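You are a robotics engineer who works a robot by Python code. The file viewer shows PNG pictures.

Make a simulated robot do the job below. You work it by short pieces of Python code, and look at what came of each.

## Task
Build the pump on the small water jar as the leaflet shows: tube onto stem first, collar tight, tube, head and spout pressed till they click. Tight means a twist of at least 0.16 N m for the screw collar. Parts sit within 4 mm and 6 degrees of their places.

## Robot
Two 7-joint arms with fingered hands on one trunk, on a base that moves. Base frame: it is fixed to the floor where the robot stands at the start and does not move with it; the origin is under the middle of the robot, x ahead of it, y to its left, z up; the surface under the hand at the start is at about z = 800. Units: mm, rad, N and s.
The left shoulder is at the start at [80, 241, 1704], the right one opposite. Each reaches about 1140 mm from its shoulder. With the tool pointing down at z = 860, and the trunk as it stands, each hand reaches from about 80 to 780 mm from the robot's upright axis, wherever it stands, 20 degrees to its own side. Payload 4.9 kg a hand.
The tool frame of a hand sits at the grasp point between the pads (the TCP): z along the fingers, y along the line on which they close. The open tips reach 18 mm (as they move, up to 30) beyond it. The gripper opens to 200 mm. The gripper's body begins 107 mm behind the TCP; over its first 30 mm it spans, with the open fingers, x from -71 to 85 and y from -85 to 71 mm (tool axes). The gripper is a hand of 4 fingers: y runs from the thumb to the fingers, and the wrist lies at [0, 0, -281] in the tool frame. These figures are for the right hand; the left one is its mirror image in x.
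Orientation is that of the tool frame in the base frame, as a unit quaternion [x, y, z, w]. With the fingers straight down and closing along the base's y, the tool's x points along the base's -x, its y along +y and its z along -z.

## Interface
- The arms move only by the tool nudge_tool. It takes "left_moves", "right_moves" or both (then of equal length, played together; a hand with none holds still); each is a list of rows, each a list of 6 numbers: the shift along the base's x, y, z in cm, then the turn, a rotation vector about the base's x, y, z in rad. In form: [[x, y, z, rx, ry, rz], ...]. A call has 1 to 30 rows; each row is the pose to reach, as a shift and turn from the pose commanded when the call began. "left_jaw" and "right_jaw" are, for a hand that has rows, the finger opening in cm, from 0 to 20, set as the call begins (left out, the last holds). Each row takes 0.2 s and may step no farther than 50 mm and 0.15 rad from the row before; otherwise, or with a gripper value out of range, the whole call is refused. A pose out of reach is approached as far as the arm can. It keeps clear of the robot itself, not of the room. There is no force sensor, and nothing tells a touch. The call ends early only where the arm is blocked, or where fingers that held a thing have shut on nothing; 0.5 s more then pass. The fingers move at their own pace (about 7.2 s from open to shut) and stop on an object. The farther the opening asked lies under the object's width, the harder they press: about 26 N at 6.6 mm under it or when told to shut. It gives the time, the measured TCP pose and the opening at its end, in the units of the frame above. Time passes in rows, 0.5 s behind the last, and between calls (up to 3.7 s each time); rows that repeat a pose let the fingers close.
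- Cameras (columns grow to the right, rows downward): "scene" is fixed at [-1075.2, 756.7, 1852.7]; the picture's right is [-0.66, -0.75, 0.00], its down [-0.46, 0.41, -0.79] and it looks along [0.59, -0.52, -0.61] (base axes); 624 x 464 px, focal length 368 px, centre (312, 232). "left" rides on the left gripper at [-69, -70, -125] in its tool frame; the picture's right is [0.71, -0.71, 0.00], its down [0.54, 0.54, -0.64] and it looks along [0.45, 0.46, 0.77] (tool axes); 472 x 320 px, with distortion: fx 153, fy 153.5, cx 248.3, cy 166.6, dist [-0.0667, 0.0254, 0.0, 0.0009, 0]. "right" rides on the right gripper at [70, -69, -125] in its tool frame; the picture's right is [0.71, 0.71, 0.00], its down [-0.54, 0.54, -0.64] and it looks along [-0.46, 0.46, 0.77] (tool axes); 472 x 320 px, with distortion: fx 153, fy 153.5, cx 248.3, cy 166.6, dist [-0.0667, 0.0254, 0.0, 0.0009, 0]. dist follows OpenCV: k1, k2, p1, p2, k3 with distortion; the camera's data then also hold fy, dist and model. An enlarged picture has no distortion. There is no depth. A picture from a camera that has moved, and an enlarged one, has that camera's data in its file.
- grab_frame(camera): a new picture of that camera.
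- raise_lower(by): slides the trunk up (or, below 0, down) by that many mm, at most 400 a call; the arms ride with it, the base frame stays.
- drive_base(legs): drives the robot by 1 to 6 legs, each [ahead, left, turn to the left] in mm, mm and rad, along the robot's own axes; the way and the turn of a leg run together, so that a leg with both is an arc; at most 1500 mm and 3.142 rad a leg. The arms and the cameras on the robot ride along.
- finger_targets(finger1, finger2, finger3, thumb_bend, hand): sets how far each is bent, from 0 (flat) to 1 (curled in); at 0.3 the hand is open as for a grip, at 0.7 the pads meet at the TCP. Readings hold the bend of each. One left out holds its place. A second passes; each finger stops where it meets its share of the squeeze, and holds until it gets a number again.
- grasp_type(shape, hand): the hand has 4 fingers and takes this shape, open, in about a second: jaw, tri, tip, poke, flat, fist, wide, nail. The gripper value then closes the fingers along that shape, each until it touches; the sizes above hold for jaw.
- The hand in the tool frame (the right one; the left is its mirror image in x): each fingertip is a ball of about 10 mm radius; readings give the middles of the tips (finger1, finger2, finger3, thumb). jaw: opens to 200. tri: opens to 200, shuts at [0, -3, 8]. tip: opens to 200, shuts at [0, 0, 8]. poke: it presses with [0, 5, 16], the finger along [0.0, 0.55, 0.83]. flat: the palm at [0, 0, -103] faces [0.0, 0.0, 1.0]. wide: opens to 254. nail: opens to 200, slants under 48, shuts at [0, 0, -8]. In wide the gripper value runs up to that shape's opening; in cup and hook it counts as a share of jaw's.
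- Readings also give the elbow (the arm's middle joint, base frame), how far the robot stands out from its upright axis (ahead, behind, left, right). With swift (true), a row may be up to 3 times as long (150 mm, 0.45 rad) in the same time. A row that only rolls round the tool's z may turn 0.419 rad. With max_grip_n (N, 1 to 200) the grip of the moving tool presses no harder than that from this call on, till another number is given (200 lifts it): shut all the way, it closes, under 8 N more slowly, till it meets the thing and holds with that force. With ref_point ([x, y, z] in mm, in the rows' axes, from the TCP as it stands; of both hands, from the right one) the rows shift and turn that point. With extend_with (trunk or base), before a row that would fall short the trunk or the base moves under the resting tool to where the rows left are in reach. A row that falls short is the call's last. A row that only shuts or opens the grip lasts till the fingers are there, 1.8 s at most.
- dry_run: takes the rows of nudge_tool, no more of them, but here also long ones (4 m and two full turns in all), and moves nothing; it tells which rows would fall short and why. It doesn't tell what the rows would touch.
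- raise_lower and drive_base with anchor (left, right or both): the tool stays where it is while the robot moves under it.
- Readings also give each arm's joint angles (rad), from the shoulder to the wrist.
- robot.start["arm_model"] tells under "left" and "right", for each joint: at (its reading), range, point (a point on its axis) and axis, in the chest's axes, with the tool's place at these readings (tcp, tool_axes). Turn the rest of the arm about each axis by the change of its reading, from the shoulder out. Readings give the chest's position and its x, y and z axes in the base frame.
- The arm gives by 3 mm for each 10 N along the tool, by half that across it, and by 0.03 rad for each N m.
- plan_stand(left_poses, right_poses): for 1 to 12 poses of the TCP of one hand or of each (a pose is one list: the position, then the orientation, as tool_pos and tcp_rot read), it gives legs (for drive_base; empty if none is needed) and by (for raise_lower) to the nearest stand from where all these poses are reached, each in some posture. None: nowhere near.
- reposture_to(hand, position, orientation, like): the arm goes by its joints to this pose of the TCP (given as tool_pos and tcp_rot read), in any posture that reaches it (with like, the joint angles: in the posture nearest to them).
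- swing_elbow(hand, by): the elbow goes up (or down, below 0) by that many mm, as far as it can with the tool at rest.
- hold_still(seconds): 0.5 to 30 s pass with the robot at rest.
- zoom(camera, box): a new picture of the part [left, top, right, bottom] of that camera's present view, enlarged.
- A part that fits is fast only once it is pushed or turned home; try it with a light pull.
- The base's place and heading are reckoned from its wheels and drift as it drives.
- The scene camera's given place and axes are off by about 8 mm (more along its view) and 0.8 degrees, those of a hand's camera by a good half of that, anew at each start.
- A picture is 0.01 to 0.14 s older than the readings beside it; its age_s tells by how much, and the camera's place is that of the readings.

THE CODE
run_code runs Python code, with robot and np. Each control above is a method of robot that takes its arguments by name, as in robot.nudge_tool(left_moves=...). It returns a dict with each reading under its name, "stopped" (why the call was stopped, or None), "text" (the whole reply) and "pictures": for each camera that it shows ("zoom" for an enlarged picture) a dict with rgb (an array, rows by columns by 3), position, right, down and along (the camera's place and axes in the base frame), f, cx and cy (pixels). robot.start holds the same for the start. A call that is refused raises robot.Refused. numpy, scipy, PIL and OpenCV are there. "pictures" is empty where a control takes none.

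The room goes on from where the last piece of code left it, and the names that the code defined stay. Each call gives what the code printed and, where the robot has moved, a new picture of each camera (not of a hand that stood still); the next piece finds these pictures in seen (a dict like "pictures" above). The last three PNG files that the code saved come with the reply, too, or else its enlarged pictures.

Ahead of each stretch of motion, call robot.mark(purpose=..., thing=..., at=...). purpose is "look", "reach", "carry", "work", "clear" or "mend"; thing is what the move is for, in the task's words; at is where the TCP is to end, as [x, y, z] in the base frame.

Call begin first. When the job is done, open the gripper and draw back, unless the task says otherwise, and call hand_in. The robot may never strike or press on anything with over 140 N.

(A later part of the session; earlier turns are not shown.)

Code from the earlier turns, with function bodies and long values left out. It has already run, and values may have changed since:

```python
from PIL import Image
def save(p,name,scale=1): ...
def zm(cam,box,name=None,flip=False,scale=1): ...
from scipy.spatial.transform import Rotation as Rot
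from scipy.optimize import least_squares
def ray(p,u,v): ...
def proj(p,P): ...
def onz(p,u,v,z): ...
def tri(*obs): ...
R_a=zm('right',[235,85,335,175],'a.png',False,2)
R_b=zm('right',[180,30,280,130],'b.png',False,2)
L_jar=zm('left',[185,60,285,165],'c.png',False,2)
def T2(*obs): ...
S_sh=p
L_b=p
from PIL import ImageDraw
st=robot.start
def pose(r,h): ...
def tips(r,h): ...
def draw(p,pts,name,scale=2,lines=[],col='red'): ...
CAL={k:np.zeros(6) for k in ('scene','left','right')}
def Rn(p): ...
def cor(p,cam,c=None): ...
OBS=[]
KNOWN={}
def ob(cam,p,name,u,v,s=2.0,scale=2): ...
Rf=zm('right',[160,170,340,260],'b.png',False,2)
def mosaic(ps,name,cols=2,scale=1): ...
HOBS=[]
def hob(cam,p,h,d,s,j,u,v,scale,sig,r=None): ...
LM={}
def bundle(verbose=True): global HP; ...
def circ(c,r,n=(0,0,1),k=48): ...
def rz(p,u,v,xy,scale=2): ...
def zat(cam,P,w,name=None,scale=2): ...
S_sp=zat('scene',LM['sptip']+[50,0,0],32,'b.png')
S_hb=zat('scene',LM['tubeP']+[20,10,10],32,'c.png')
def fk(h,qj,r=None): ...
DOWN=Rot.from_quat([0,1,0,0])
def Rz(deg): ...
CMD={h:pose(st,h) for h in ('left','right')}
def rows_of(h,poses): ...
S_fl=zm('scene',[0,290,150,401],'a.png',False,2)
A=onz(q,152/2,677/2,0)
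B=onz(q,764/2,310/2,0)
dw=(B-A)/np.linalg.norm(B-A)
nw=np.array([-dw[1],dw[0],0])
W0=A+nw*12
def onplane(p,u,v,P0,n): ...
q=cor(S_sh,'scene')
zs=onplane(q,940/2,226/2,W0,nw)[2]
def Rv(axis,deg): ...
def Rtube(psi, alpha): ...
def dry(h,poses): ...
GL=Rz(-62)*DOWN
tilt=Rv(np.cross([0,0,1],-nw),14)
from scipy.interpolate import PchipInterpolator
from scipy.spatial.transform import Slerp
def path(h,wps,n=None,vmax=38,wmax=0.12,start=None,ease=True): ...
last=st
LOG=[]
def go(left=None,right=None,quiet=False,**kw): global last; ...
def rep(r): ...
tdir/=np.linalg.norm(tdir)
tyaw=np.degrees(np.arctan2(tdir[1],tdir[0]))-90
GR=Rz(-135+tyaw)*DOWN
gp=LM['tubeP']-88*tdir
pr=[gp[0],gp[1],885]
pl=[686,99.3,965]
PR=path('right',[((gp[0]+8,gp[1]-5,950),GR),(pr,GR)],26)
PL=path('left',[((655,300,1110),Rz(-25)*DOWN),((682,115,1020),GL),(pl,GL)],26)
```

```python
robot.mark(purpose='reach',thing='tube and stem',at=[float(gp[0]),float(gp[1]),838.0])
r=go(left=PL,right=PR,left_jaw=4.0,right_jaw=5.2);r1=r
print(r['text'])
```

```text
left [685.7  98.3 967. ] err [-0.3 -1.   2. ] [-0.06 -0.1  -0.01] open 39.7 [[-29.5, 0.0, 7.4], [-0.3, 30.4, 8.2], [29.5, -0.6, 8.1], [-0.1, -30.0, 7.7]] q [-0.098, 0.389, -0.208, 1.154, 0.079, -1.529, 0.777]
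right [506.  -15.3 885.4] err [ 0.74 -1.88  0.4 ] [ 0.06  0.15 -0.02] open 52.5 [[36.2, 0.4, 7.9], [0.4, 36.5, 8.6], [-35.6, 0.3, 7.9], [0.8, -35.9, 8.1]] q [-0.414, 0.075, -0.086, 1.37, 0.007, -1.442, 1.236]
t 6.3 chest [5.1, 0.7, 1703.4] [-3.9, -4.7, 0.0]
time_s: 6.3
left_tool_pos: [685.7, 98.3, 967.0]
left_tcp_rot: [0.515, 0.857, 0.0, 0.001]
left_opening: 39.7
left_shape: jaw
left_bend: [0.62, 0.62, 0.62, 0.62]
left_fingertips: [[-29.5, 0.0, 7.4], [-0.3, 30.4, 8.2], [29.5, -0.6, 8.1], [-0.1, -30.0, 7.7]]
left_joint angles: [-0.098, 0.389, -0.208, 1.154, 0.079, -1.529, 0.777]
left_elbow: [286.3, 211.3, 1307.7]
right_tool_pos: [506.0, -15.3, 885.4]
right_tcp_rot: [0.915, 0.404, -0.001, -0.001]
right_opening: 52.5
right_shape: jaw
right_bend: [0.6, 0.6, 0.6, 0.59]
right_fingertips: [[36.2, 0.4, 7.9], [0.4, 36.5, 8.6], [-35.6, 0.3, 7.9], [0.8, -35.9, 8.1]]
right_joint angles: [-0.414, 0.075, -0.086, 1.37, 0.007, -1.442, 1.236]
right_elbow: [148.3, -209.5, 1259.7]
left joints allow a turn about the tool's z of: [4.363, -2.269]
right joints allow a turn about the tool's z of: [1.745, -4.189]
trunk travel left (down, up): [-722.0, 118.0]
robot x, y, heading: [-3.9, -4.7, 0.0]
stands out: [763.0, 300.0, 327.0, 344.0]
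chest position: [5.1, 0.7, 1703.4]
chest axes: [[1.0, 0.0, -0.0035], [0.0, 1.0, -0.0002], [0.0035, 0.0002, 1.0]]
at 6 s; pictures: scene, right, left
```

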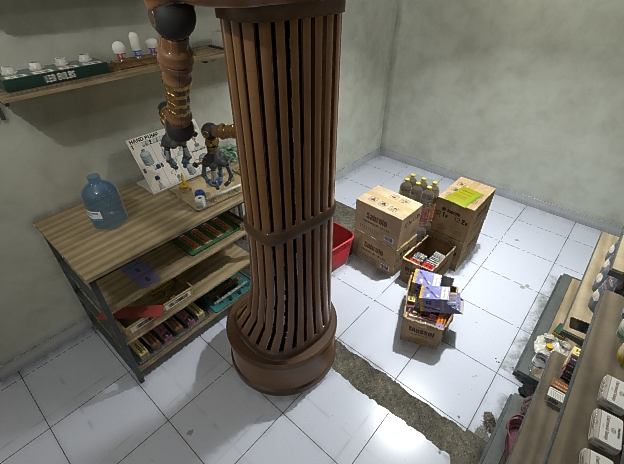

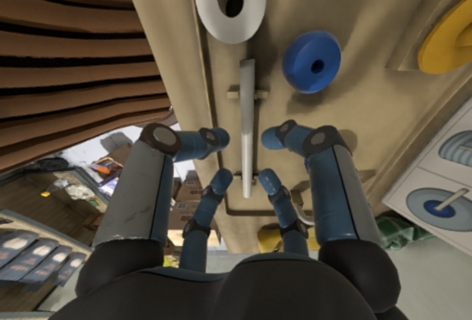

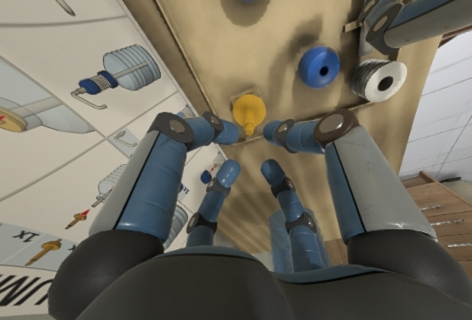

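```python
from scipy.ndimage import map_coordinates,gaussian_filter
def fitcirc(p,cam,c,r,band=2.5,angs=None,k=72,it=2,fixr=False):
    q=cor(p,cam);im=gaussian_filter(p['rgb'].astype(float),(0.8,0.8,0));c=np.array(c,float)
    for _ in range(it):
        A=np.linspace(0,2*np.pi,k,endpoint=False) if angs is None else np.radians(np.array(angs,float));rs=np.linspace(r-band,r+band,61);pts=[];ws=[]
        for a in A:
            P=c+np.outer(rs,[np.cos(a),np.sin(a),0]);uv=proj(q,P)-0.5
            if uv.min()<1 or uv[:,0].max()>im.shape[1]-2 or uv[:,1].max()>im.shape[0]-2: continue
            v=np.stack([map_coordinates(im[...,j],[uv[:,1],uv[:,0]],order=3) for j in range(3)],1) if False else np.stack([map_coordinates(im[...,j],[uv[:,1],uv[:,0]],order=1) for j in range(3)],1)
            g=np.linalg.norm(np.gradient(gaussian_filter(v,(2.5,0)),axis=0),axis=1);i=np.argmax(g[2:-2])+2;pts.append(P[i]);ws.append(g[i])
        pts=np.array(pts);ws=np.array(ws);keep=ws>0.3*np.median(ws);pts=pts[keep];r0=r
        s=least_squares(lambda x:np.hypot(*(pts[:,:2]-x[:2]).T)-(r0 if fixr else x[2]),[c[0],c[1],r],loss='cauchy',f_scale=0.25)
        c[:2]=s.x[:2];r=r0 if fixr else s.x[2];band=max(1.2,band*0.5)
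    return c,r,float(np.median(np.abs(s.fun))),pts
def zP(cam,P,mm):
    g=robot.grab_frame(camera=cam)['pictures'][cam];q=cor(g,cam);H,W=g['rgb'].shape[:2]
    d=np.array(P)-q['position'];uv=proj(q,circ(P,mm,d));lo=uv.min(0);hi=uv.max(0)
    return zm(cam,[max(lo[0],0),max(lo[1],0),min(hi[0],W),min(hi[1],H)])
def ov(p,cam,pts=[],lines=[],scale=1,dots=[]):
    q=cor(p,cam);im=Image.fromarray(p['rgb']);im=im.resize((int(im.width*scale),int(im.height*scale)),Image.LANCZOS);d=ImageDraw.Draw(im)
    for L in lines: d.line([tuple(x) for x in proj(q,L)*scale-0.5],fill='lime')
    if len(pts):
        for u,v in proj(q,pts)*scale: d.line([u-4,v,u+4,v],fill='red');d.line([u,v-4,u,v+4],fill='red')
    if len(dots):
        for u,v in proj(q,dots)*scale: d.point([u,v],fill='red')
    return im
def meas(cam,name,r,mm=None,p=None,add=True,band=2.5,s=0.7,replace=False,**k):
    p=p or zP(cam,LM[name],mm or r*1.8);c,rr,e,pts=fitcirc(p,cam,LM[name],r,band,**k);print(cam,name,c-LM[name],round(rr,2),round(e,2))
    if add:
        if replace: OBS[:]=[o for o in OBS if not(o[0]==cam and o[4]==name and np.allclose(o[1]['position'],p['position']))]
        ob(cam,p,name,*proj(cor(p,cam),c)[0],s,1)
    return ov(p,cam,[c],[],1,pts)
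ims=[meas('right','head',5.7,25),meas('left','head',5.7,25),meas('left','bellows',9.5,30),meas('left','flange',27,40)]
for cam,p,n,rr in [('right',R_a,'head',5.7),('right',R_a,'bellows',9.5),('right',R_a,'collar',10.7),('right',R_a,'flange',27),('left',L_b,'bellows',9.5),('scene',S_hb,'head',5.7),('scene',S_hb,'bellows',9.5),('scene',S_sp,'collar',10.7)]: ims.append(meas(cam,n,rr,p=p,replace=True,s=1.5 if cam=='scene' else .5))
R_t=zP('right',LM['tubeP'],22);L_s=zP('left',LM['stemtop'],20);R_t2=zP('right',LM['tubeM'],30)
mosaic(ims[:4],'a.png');mosaic([ov(R_t,'right',[LM['tubeP']],[circ(LM['tubeP'],7.5,tdir)]),ov(L_s,'left',[LM['stemtop']],[circ([686,99.3,894.6],7.9)]),ov(R_t2,'right',[LM['tubeM']],[circ(LM['tubeM'],7.5,tdir)])],'b.png',2,1.5)
bundle()
```

```text
right head [ 2.86 -0.68  0.  ] 5.57 0.02
left head [2.32 1.97 0.  ] 6.24 0.11
left bellows [1.47 1.4  0.  ] 9.77 0.02
left flange [3.1  1.56 0.  ] 27.43 0.19
right head [0.1  0.01 0.  ] 5.4 0.13
right bellows [-0.18  0.37  0.  ] 9.49 0.09
right collar [0.25 0.16 0.  ] 10.36 0.14
right flange [ 0.19 -0.37  0.  ] 27.73 0.43
left bellows [-0.05  0.19  0.  ] 9.68 0.04
scene head [-0.92  0.87  0.  ] 5.29 0.18
scene bellows [-0.62  0.34  0.  ] 9.63 0.07
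scene collar [0.27 0.33 0.  ] 10.78 0.11
  res right head [-0.18 -0.94]
  res left head [-0.05 -0.99]
  hres left [ 0. -1.  0.] 1 [-0.38  0.64]
  hres right [1. 0. 0.] 0 [-0.06  0.61]
  hres right [1. 0. 0.] 1 [ 0.86 -0.02]
  hres left [0. 1. 0.] 0 [-0.27 -0.85]
  hres left [1. 0. 0.] 0 [0.83 0.35]
  hres right [-1.  0.  0.] 0 [ 0.21 -0.68]
cost 32.995112017575636 178 [ 93.28  10.91 -57.92 107.15  10.15 -18.31  11.91]
scene [ 1.27 -2.3   6.5 ] [0.39 0.35 0.14] +- [3.71 4.19 1.62] [0.11 0.1  0.07]
left [-1.94  5.05  6.74] [-0.05 -0.24  0.08] +- [0.35 0.6  0.6 ] [0.13 0.11 0.07]
right [ 4.65 -3.42 -3.72] [-0.12 -0.15 -0.16] +- [0.31 0.54 0.61] [0.08 0.08 0.08]
bellows [490.53 111.41 853.65] [0.33 0.4  0.82]
collar [639.34 -58.98 829.41] [0.78 0.53 1.14]
flange [688.69  99.75 839.23] [0.5  0.6  1.31]
head [570.46  72.8  842.93] [0.31 0.38 0.84]
leafBL [766.04 245.41 804.25] [2.19 1.79 2.51]
leafTL [ 912.24  264.53 1065.8 ] [2.54 1.06 1.56]
mouth [ 663.35  502.83 1049.78] [0.88 0.6  0.95]
sptip [ 610.2  -150.15  838.51] [1.13 0.8  1.71]
stemtop [687.43  99.33 910.64] [1.15 0.84 1.35]
tabFL [317.47 719.52 797.52] [1.9  1.34 1.83]
tubeM [ 512.87 -141.16  820.25] [0.85 0.77 1.51]
tubeP [502.92  74.37 820.59] [0.86 0.85 1.29]
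at 6 s; pictures: a.png, b.png
```

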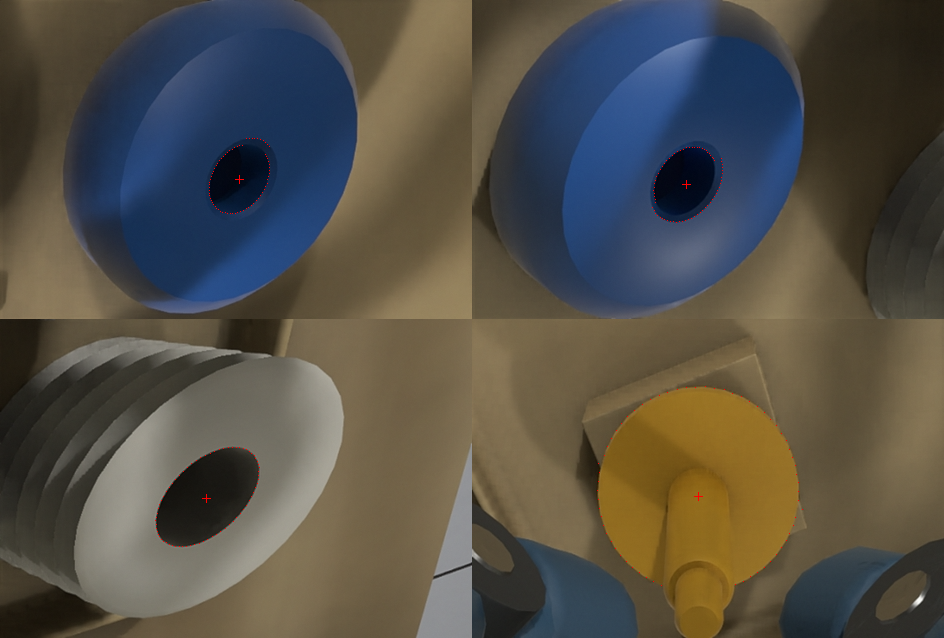

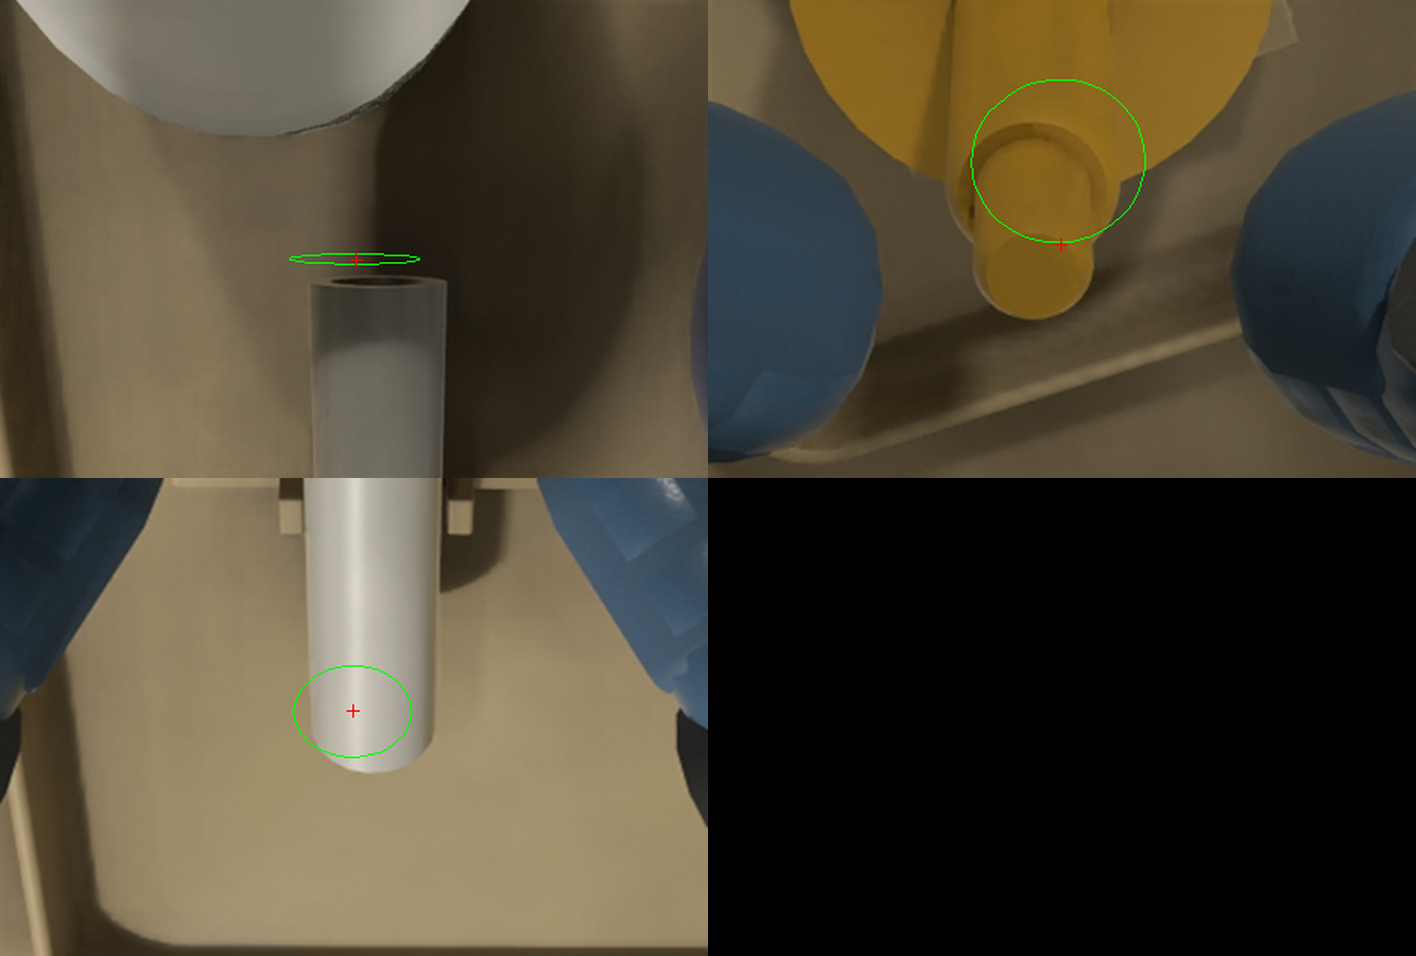

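```python
ob('right',R_t,'tubeP',378.5,282,1.5,1.5);ob('right',R_t2,'tubeM',372,724-478,3,1.5);ob('left',L_s,'stemtop',1034-708,276,2,1.5)
g=robot.grab_frame(camera='right');print(g.keys())
def camtool(p,r,h):
    tp,tR=pose(r,h);return tR.inv().apply(p['position']-tp),(tR.inv()*Rot.from_matrix(Rn(p)))
for h in ('left','right'):
    for p,rr in ((st['pictures'][h],st),(seen[h],r1),(robot.grab_frame(camera=h)['pictures'][h],r1))+(((r1['pictures'][h],r1),) if h in r1['pictures'] else ()):
        a_,b_=camtool(p,rr,h);print(h,a_,np.degrees(b_.as_rotvec()))
S1=zP('scene',(np.array(pr)+pl)/2,115)
ov(S1,'scene',np.r_[tips(r1,'left'),tips(r1,'right')],scale=2).save('a.png')
```

```text
dict_keys(['stopped', 'text', 'taken', 'pictures'])
left [ -69.85  -70.39 -123.66] [-38.07  15.58 -43.21]
left [ -70.08  -68.27 -124.25] [-37.86  15.72 -43.05]
left [ -70.08  -68.27 -124.25] [-37.86  15.72 -43.05]
right [  68.35  -69.6  -124.16] [-37.82 -15.81  43.07]
right [  68.46  -69.22 -125.69] [-37.79 -15.68  42.99]
right [  68.46  -69.22 -125.69] [-37.79 -15.68  42.99]
at 6 s; pictures: a.png
```

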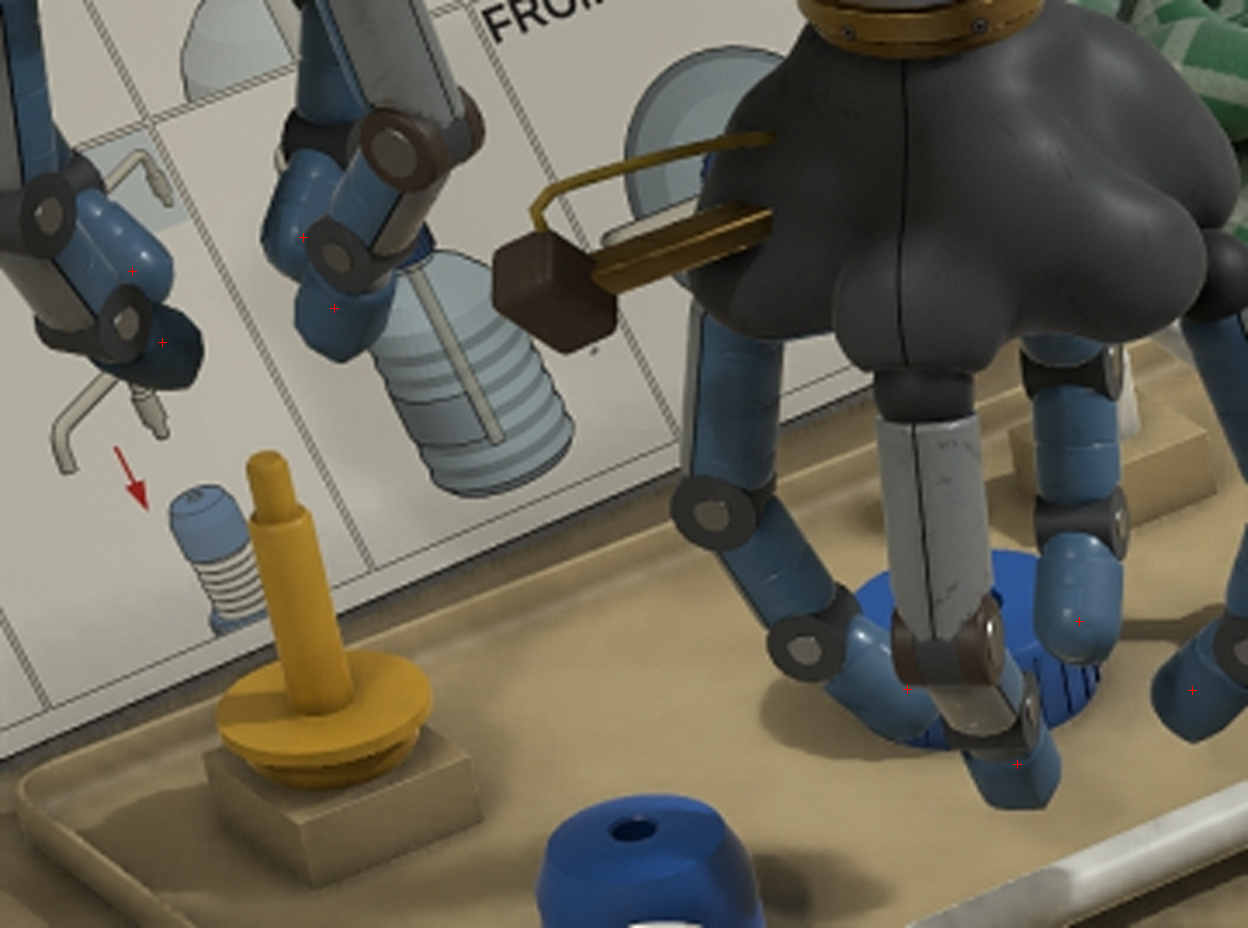

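```python
s40,c40=np.sin(np.radians(40)),np.cos(np.radians(40));k_=np.sqrt(.5)
MNT={'left':(np.array([-69.4,-69.4,-124.7]),Rot.from_matrix(np.array([[k_,-k_,0],[k_*c40,k_*c40,-s40],[k_*s40,k_*s40,c40]]).T)),
     'right':(np.array([69.4,-69.4,-124.7]),Rot.from_matrix(np.array([[k_,k_,0],[-k_*c40,k_*c40,-s40],[-k_*s40,k_*s40,c40]]).T))}
print([np.degrees(MNT[h][1].as_rotvec()) for h in MNT])
def fused(h,r,p):
    tp,tR=pose(r,h);R2=Rot.from_matrix(Rn(p))*MNT[h][1].inv();Rm=Rot.concatenate([tR,R2]).mean()
    return (tp+p['position']-Rm.apply(MNT[h][0]))/2,Rm
def fixp(p,h,r):
    if h=='scene' or 'tool' in p: return p
    tp,tR=fused(h,r,p);p['tool']=(tp,tR);p['pid']=(h,r['time_s']);p['position']=tp+tR.apply(MNT[h][0]);p['right'],p['down'],p['along']=(tR*MNT[h][1]).as_matrix().T;return p
F0={h:fused(h,st,st['pictures'][h]) for h in MNT};F1={h:fused(h,r1,seen[h]) for h in MNT}
for o in OBS:
    if o[0]!='scene': fixp(o[1],o[0],st if np.allclose(o[1]['position'],st['pictures'][o[0]]['position']) else r1)
H2=[]
for cam,p,u,v,tpR,d,s,j,sig in HOBS:
    h='left' if tpR[0][1]>200 else 'right'
    if cam!='scene': fixp(p,cam,st)
    H2.append((cam,p,u,v,F0[h],d,s,j,sig))
HOBS[:]=H2
for p in (R_a,R_b,Rf): fixp(p,'right',st)
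for p in (L_b,L_jar): fixp(p,'left',st)
def zm(cam,box,name=None,flip=False,scale=1):
    p=fixp(dict(robot.zoom(camera=cam,box=list(map(float,box)))['pictures']['zoom']),cam,last)
    if name: save(p['rgb'],name,scale)
    return p
def grab(cam): return fixp(dict(robot.grab_frame(camera=cam)['pictures'][cam]),cam,last)
def tool(h): return grab(h)['tool']
for h in MNT: print(h,'start fused-read',F0[h][0]-pose(st,h)[0],'now fused-cmd',F1[h][0]-CMD[h][0])
def bundle(verbose=True):
    global HP,NU
    names=sorted({o[4] for o in OBS});names=[n for n in names if n in KNOWN or sum(o[4]==n for o in OBS)>1]
    pids=sorted({o[1]['pid'] for o in OBS if o[0]!='scene'})
    X0=[KNOWN[n][0] if n in KNOWN else tri(*[(cor(o[1],o[0]),o[2],o[3]) for o in OBS if o[4]==n])[0] for n in names]
    cams=['scene','left','right'];N=25+3*len(names)
    x0=np.concatenate([np.concatenate([CAL[c] for c in cams]),HP,np.ravel(X0),np.zeros(6*len(pids))])
    O=[o for o in OBS if o[4] in names];A=O+HOBS
    ci=np.array([cams.index(o[0]) for o in A]);R0=np.array([Rn(o[1]) for o in A]);P0=np.array([o[1]['position'] for o in A])
    xy=[]
    for o,R in zip(A,R0):
        q=dict(o[1]);q['right'],q['down'],q['along']=R.T;d=R.T@ray(q,o[2],o[3])[1];xy.append(d[:2]/d[2])
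    xy=np.array(xy);ni=np.array([names.index(o[4]) for o in O]);pi=np.array([pids.index(o[1]['pid']) if o[0]!='scene' else -1 for o in O]+[-1]*len(HOBS))
    def res(x,rep=False):
        c=x[:18].reshape(3,6);hp=x[18:25];P=x[25:N].reshape(-1,3);nu=np.r_[x[N:].reshape(-1,6),np.zeros((1,6))]
        W=np.r_[P[ni],[tp+tR.apply(d*hp[3*j]+s*(hp[6] if (j==0 and d[1]==-1) else hp[3*j+1])+[0,0,hp[3*j+2]]) for _,_,_,_,(tp,tR),d,s,j,_ in HOBS]]
        cc=c[ci]+nu[pi];L=np.einsum('nji,nj->ni',R0,W-P0)-cc[:,:3];L=Rot.from_rotvec(cc[:,3:]).inv().apply(L)
        e=(L[:,:2]/L[:,2:]-xy)*L[:,2:]
        sg=np.r_[[np.hypot(o[5]*z/o[1]['f'],.15) for o,z in zip(O,L[:,2])],[o[8] for o in HOBS]]
        if rep:
            for o,ee,s_ in zip(A,e,sg):
                if np.abs(ee).max()>2*s_: print('  res',o[0],o[4] if isinstance(o[4],str) else o[5],ee)
        return np.concatenate([(e/sg[:,None]).ravel(),c[0]/[8,8,14,.014,.014,.014],(c[1:]/[6,6,8,.009,.009,.009]).ravel(),(nu[:-1]/[.45,.45,.45,.001,.001,.001]).ravel()]+[(P[i]-KNOWN[n][0])/KNOWN[n][1] for i,n in enumerate(names) if n in KNOWN])
    s=least_squares(res,x0,loss='soft_l1',f_scale=2,x_scale='jac')
    for i,k in enumerate(cams): CAL[k]=s.x[6*i:6*i+6]
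    HP=s.x[18:25];LM.update(dict(zip(names,s.x[25:N].reshape(-1,3))));NU=dict(zip(pids,s.x[N:].reshape(-1,6)))
    sd=np.sqrt(np.diag(np.linalg.inv(s.jac.T@s.jac)))
    if verbose:
        res(s.x,True);print('cost',s.cost,len(s.fun),HP)
        for i,k in enumerate(cams): print(k,CAL[k][:3],np.degrees(CAL[k][3:]),'+-',sd[6*i:6*i+3],np.degrees(sd[6*i+3:6*i+6]))
        for n,e in zip(names,sd[25:N].reshape(-1,3)):
            if n not in KNOWN: print(n,LM[n],e)
OBS[:]=[o for o in OBS if not(o[4]=='head' and o[0]!='scene' and o[1]['pid'][1]>1)]
pR=zP('right',[568.21,72.57,843.75],25);pL=zP('left',[568.21,72.57,843.75],25)
mosaic([pR,pL],'a.png',2,1.5)
bundle()
```

```text
[array([-37.89,  15.69, -43.12]), array([-37.89, -15.69,  43.12])]
left start fused-read [ 0.24 -0.39 -0.47] now fused-cmd [ 0.35 -1.04  1.77]
right start fused-read [ 0.57 -0.16 -0.28] now fused-cmd [ 0.5  -2.24  0.86]
  res left [1. 0. 0.] [0.88 0.02]
cost 22.38924455217274 204 [ 92.98  10.75 -58.29 106.91   9.99 -18.6   11.52]
scene [ 1.18 -7.88  5.89] [0.26 0.38 0.02] +- [3.65 4.51 1.8 ] [0.12 0.1  0.08]
left [-1.98  4.17  7.  ] [-0.13 -0.19  0.1 ] +- [0.37 0.6  0.62] [0.14 0.12 0.07]
right [ 3.25 -2.2  -2.94] [ 0.17 -0.05 -0.18] +- [0.37 0.58 0.63] [0.11 0.11 0.08]
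bellows [489.86 110.82 853.8 ] [0.46 0.44 0.82]
collar [639.12 -59.38 829.14] [0.72 0.53 1.16]
flange [687.73  99.23 839.06] [0.56 0.59 1.32]
head [569.67  72.43 842.75] [0.59 0.5  0.94]
leafBL [765.19 245.05 803.54] [2.18 1.78 2.52]
leafTL [ 912.1   264.42 1064.78] [2.54 1.06 1.62]
mouth [ 663.21  502.5  1049.56] [0.87 0.61 0.95]
sptip [ 610.2  -150.65  838.26] [1.08 0.81 1.72]
stemtop [687.84  99.71 910.34] [0.53 0.62 1.23]
tabFL [316.93 718.89 797.9 ] [1.88 1.33 1.82]
tubeM [ 512.52 -141.73  820.81] [0.56 0.74 1.1 ]
tubeP [502.74  72.92 821.23] [0.47 0.49 1.39]
at 6 s; pictures: a.png
```

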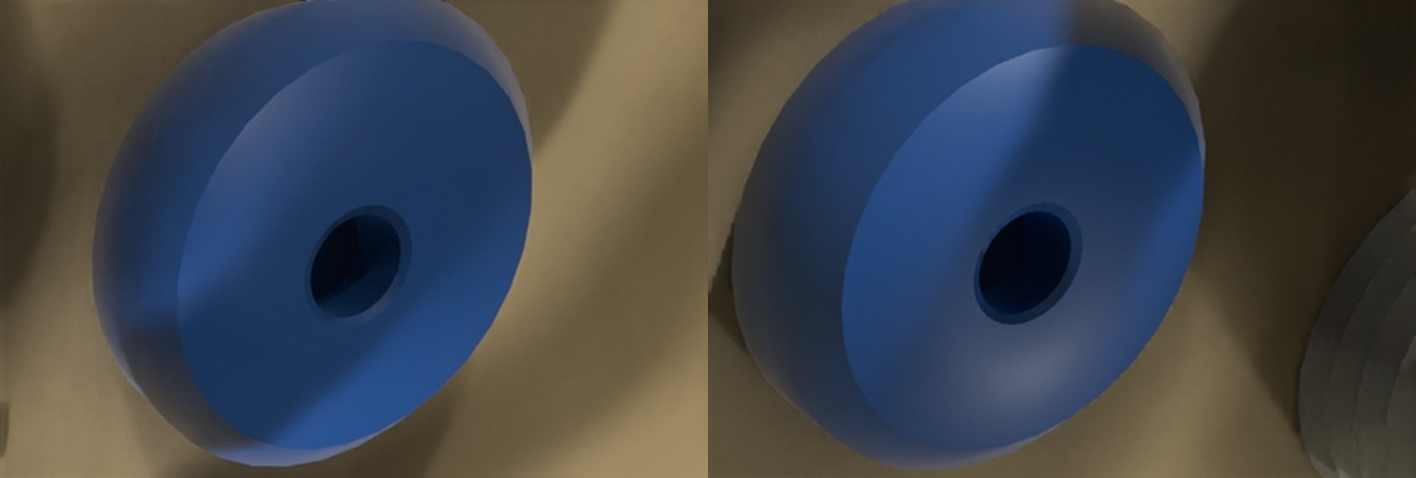

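```python
ob('right',pR,'head',359,264,1.5,1.5);ob('left',pL,'head',320.5,264,1.5,1.5);bundle(False)
tdir=(LM['tubeP']-LM['tubeM']);print(np.linalg.norm(tdir),LM['tubeP'],LM['flange'],LM['stemtop'],LM['head']);tdir/=np.linalg.norm(tdir)
tyaw=np.degrees(np.arctan2(tdir[1],tdir[0]))-90;GR=Rz(-135+tyaw)*DOWN;gp=LM['tubeP']-88*tdir
OFF={h:tool(h)[0]-CMD[h][0] for h in MNT}
tr_=np.array([gp[0],gp[1],828.5]);tl_=np.r_[(LM['flange'][:2]+LM['stemtop'][:2])/2,861]
robot.mark(purpose='reach',thing='tube and stem',at=tr_.tolist())
r=go(left=path('left',[(tl_-OFF['left'],GL)],7),right=path('right',[(tr_-OFF['right'],GR)],7))
for h in MNT: print(h,tool(h)[0])
a_=zP('right',tr_-[0,0,8],45);b_=zP('left',tl_-[0,0,8],45);c_=zP('scene',tl_,60);d_=zP('scene',tr_,60)
mosaic([a_,b_,c_,d_],'a.png')
```

```text
214.59266604033394 [502.58  72.82 821.48] [687.81  99.29 839.2 ] [687.91  99.74 910.45] [569.84  72.43 843.01]
left [685.8  98.9 860.9] err [-1.71 -1.65  1.67] [ 0.    0.   -0.01] open 39.7 [[-29.5, 0.0, 7.4], [-0.3, 30.4, 8.2], [29.5, -0.6, 8.1], [-0.1, -30.0, 7.7]] q [-0.14, 0.49, -0.199, 0.726, 0.099, -1.204, 0.77]
right [504.5 -14.5 826.1] err [-1.63 -1.65 -1.54] [0.01 0.26 0.01] open 52.5 [[36.2, 0.4, 7.9], [0.4, 36.5, 8.6], [-35.6, 0.3, 7.9], [0.8, -35.9, 8.1]] q [-0.415, 0.117, -0.089, 1.171, 0.012, -1.286, 1.237]
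t 8.2 chest [5.5, 0.6, 1703.4] [-3.9, -4.7, 0.0]
left [685.91  99.3  861.15]
right [505.05 -14.81 827.29]
at 8 s; pictures: scene, right, left, a.png
```

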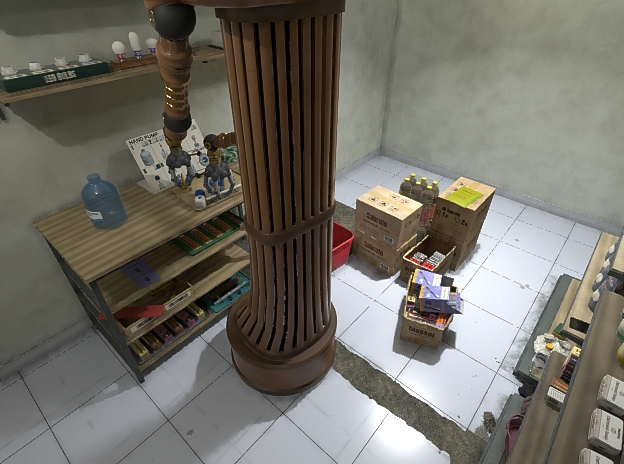

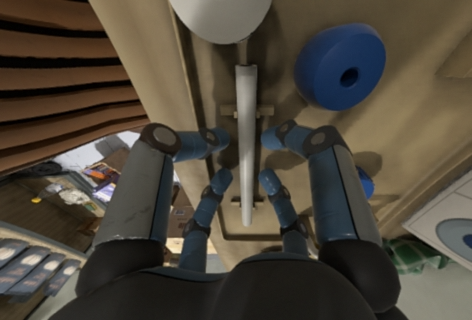

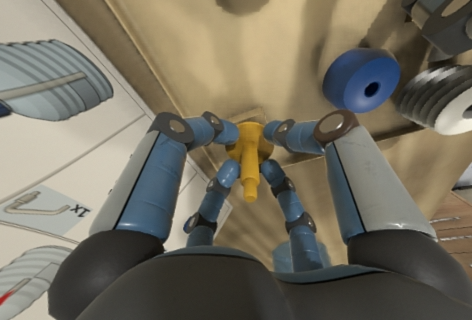

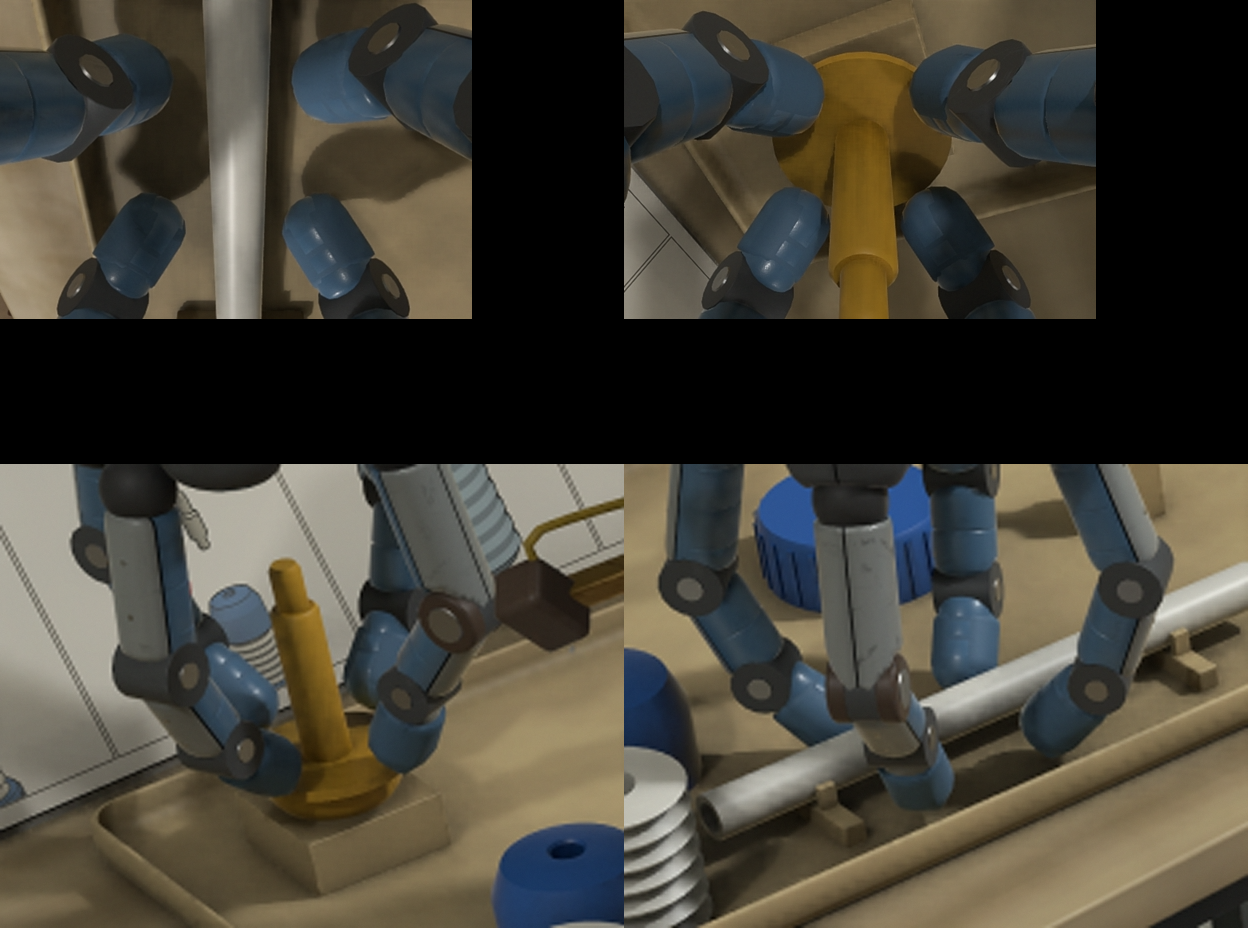

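```python
for h in MNT: print(h,tool(h)[0],seen[h]['position'],r['pictures'][h]['position'] if h in r['pictures'] else None)
robot.mark(purpose='reach',thing='tube and stem',at=tr_.tolist())
pl_=(CMD['left'][0]+[1.8,0,0],GL);pr_=(CMD['right'][0]+[1.6,0,1.0],GR)
r=go(left=[pl_]*7,right=[pr_]*7,left_jaw=0,right_jaw=0)
for h in MNT: print(h,tool(h)[0])
a_=zP('right',tr_-[0,0,8],45);b_=zP('left',tl_-[0,0,-10],50);c_=zP('scene',tl_,60);d_=zP('scene',tr_,60)
mosaic([a_,b_,c_,d_],'a.png');print(r['text'])
```

```text
left [685.91  99.3  861.15] [657.2   6.  986.2] None
right [505.05 -14.81 827.29] [501.4  82.9 953.2] None
left [687.9  99.2 860.9] err [-1.41 -1.35  1.67] [ 0.1  -0.06 -0.01] open 11.6 [[-14.1, 0.1, 7.2], [-0.3, 14.3, 8.1], [15.3, -0.2, 7.9], [-0.8, -15.1, 8.2]] q [-0.141, 0.501, -0.199, 0.705, 0.101, -1.194, 0.768]
right [507.6 -14.7 829.3] err [-0.13 -1.85  0.66] [0.06 0.15 0.26] open 27.5 [[15.9, 5.9, 5.3], [5.1, 15.8, 5.4], [-12.7, -6.9, 2.3], [-0.2, -19.3, 5.5]] q [-0.415, 0.12, -0.089, 1.171, 0.012, -1.29, 1.234]
t 10.1 chest [5.6, 0.6, 1703.3] [-3.9, -4.7, 0.0]
left [688.25  99.07 860.62]
right [507.56 -14.73 830.07]
time_s: 10.1
left_tool_pos: [687.9, 99.2, 860.9]
left_tcp_rot: [0.515, 0.857, 0.001, 0.0]
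left_opening: 11.6
left_shape: jaw
left_bend: [0.69, 0.68, 0.68, 0.67]
left_fingertips: [[-14.1, 0.1, 7.2], [-0.3, 14.3, 8.1], [15.3, -0.2, 7.9], [-0.8, -15.1, 8.2]]
left_joint angles: [-0.141, 0.501, -0.199, 0.705, 0.101, -1.194, 0.768]
left_elbow: [326.8, 196.2, 1329.8]
right_tool_pos: [507.6, -14.7, 829.3]
right_tcp_rot: [0.914, 0.406, -0.001, -0.001]
right_opening: 27.5
right_shape: jaw
right_bend: [0.69, 0.69, 0.71, 0.64]
right_fingertips: [[15.9, 5.9, 5.3], [5.1, 15.8, 5.4], [-12.7, -6.9, 2.3], [-0.2, -19.3, 5.5]]
right_joint angles: [-0.415, 0.12, -0.089, 1.171, 0.012, -1.29, 1.234]
right_elbow: [165.8, -199.8, 1264.2]
left joints allow a turn about the tool's z of: [4.014, -2.269]
right joints allow a turn about the tool's z of: [1.745, -4.189]
trunk travel left (down, up): [-722.0, 118.0]
robot x, y, heading: [-3.9, -4.7, 0.0]
stands out: [759.0, 300.0, 330.0, 344.0]
chest position: [5.6, 0.6, 1703.3]
chest axes: [[1.0, 0.0, -0.0037], [0.0, 1.0, -0.0002], [0.0037, 0.0002, 1.0]]
at 10 s; pictures: scene, right, left, a.png
```

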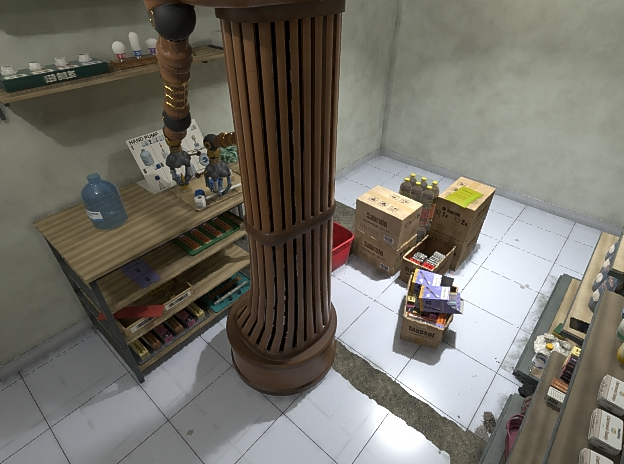

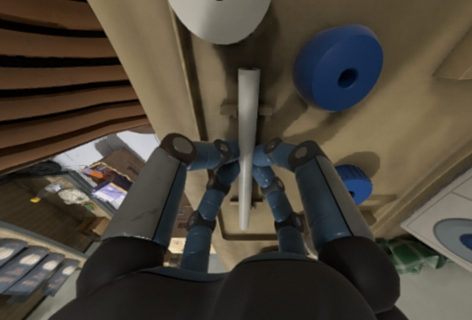

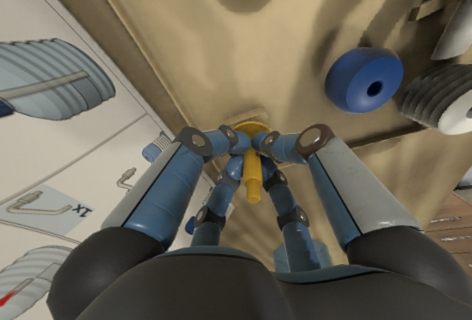

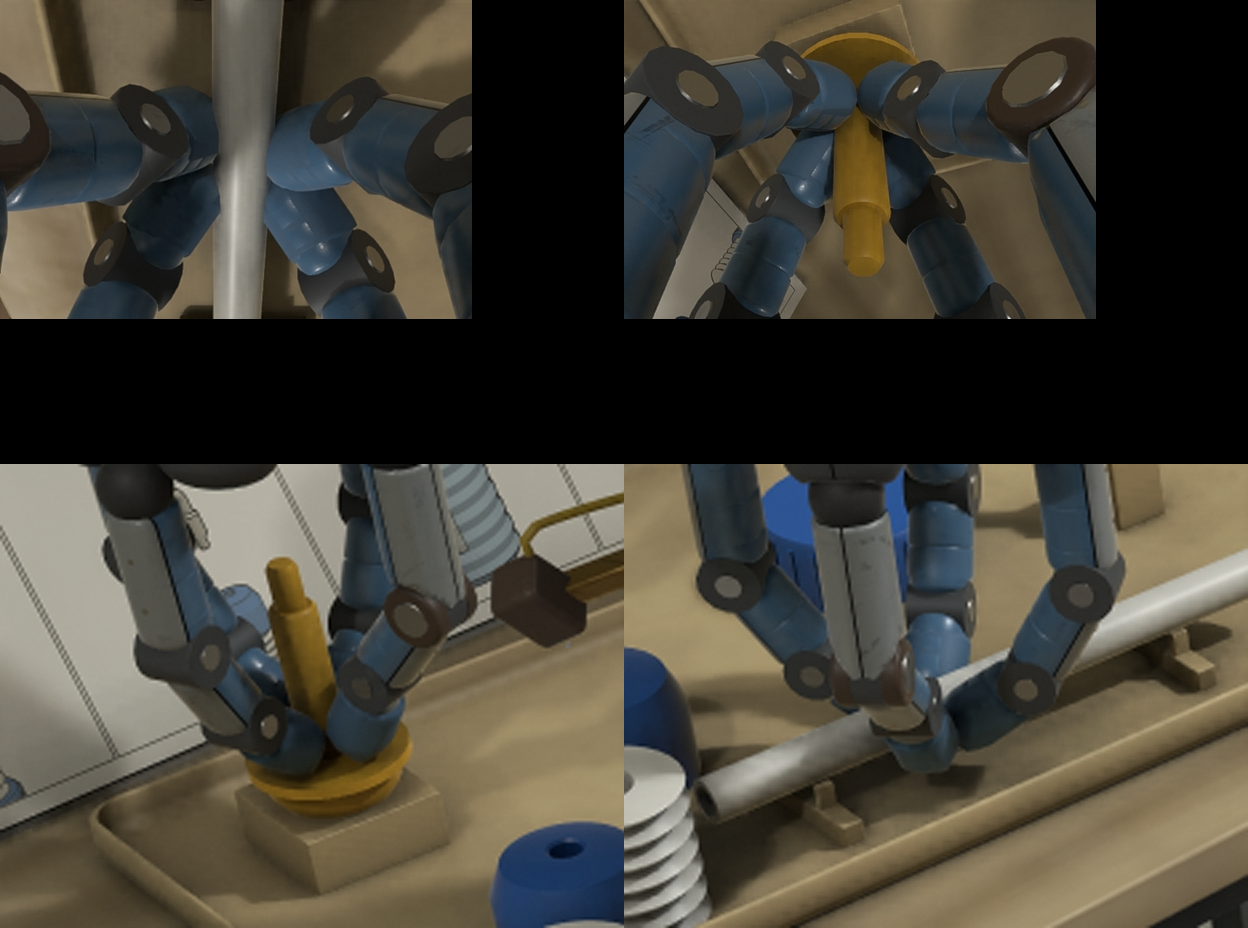

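```python
def edges(p,cam,A,B,r,ts,band=3.0):
    q=cor(p,cam);im=gaussian_filter(p['rgb'].astype(float),(0.8,0.8,0));A=np.array(A,float);d=np.array(B)-A;d=d/np.linalg.norm(d);out=[]
    for t in ts:
        C=A+d*t;n=np.cross(d,C-q['position']);n/=np.linalg.norm(n)
        for sg in (-1,1):
            rs=np.linspace(r-band,r+band,61);uv=proj(q,C+np.outer(rs*sg,n))
            if uv.min()<2 or uv[:,0].max()>im.shape[1]-2 or uv[:,1].max()>im.shape[0]-2: continue
            v=np.stack([map_coordinates(im[...,j],[uv[:,1]-.5,uv[:,0]-.5],order=1) for j in range(3)],1)
            g=np.linalg.norm(np.gradient(gaussian_filter(v,(2,0)),axis=0),axis=1);i=np.argmax(g[2:-2])+2;out.append((ray(q,*uv[i]),sg,C+rs[i]*sg*n))
    return out
def fitaxis(views,A,B,r,band=3.0,freer=False,prior=None):
    A=np.array(A,float);B=np.array(B,float)
    for b in (band,max(1.5,band/2)):
        E=[edges(p,cam,A,B,r,ts,b) for p,cam,ts in views];d=(B-A)/np.linalg.norm(B-A);e1=np.cross(d,[1,0,0] if abs(d[0])<.9 else [0,1,0]);e1/=np.linalg.norm(e1);e2=np.cross(d,e1)
        O=np.array([e[0][0] for v in E for e in v]);D=np.array([e[0][1] for v in E for e in v]);S=np.array([e[1] for v in E for e in v])
        def res(x):
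            a=A+x[0]*e1+x[1]*e2;bb=B+x[2]*e1+x[3]*e2;dd=(bb-a)/np.linalg.norm(bb-a);n=np.cross(dd,D);n/=np.linalg.norm(n,axis=1)[:,None]
            return np.r_[((O-a)*n).sum(1)*S-(r+x[4]),x[4]*(0.01 if freer else 100),x[:4]*0.01]
        s=least_squares(res,np.zeros(5),loss='soft_l1',f_scale=0.3);s=least_squares(res,s.x,loss='cauchy',f_scale=0.2);x=s.x;A=A+x[0]*e1+x[1]*e2;B=B+x[2]*e1+x[3]*e2;r+=x[4]
    return A,B,r,float(np.median(np.abs(s.fun[:-5]))),[ov(p,cam,[A,B],[],1,[e[2] for e in v]) for (p,cam,ts),v in zip(views,E)]
pa=zP('right',LM['tubeP']-tdir*25,40);pb=zP('right',LM['tubeM']+tdir*40,45);pc=zP('scene',(LM['tubeP']+LM['tubeM'])/2,110)
mosaic([pa,pb],'a.png',2,1.5);save(pc,'b.png',2)
```

```text
at 10 s; pictures: a.png, b.png
```

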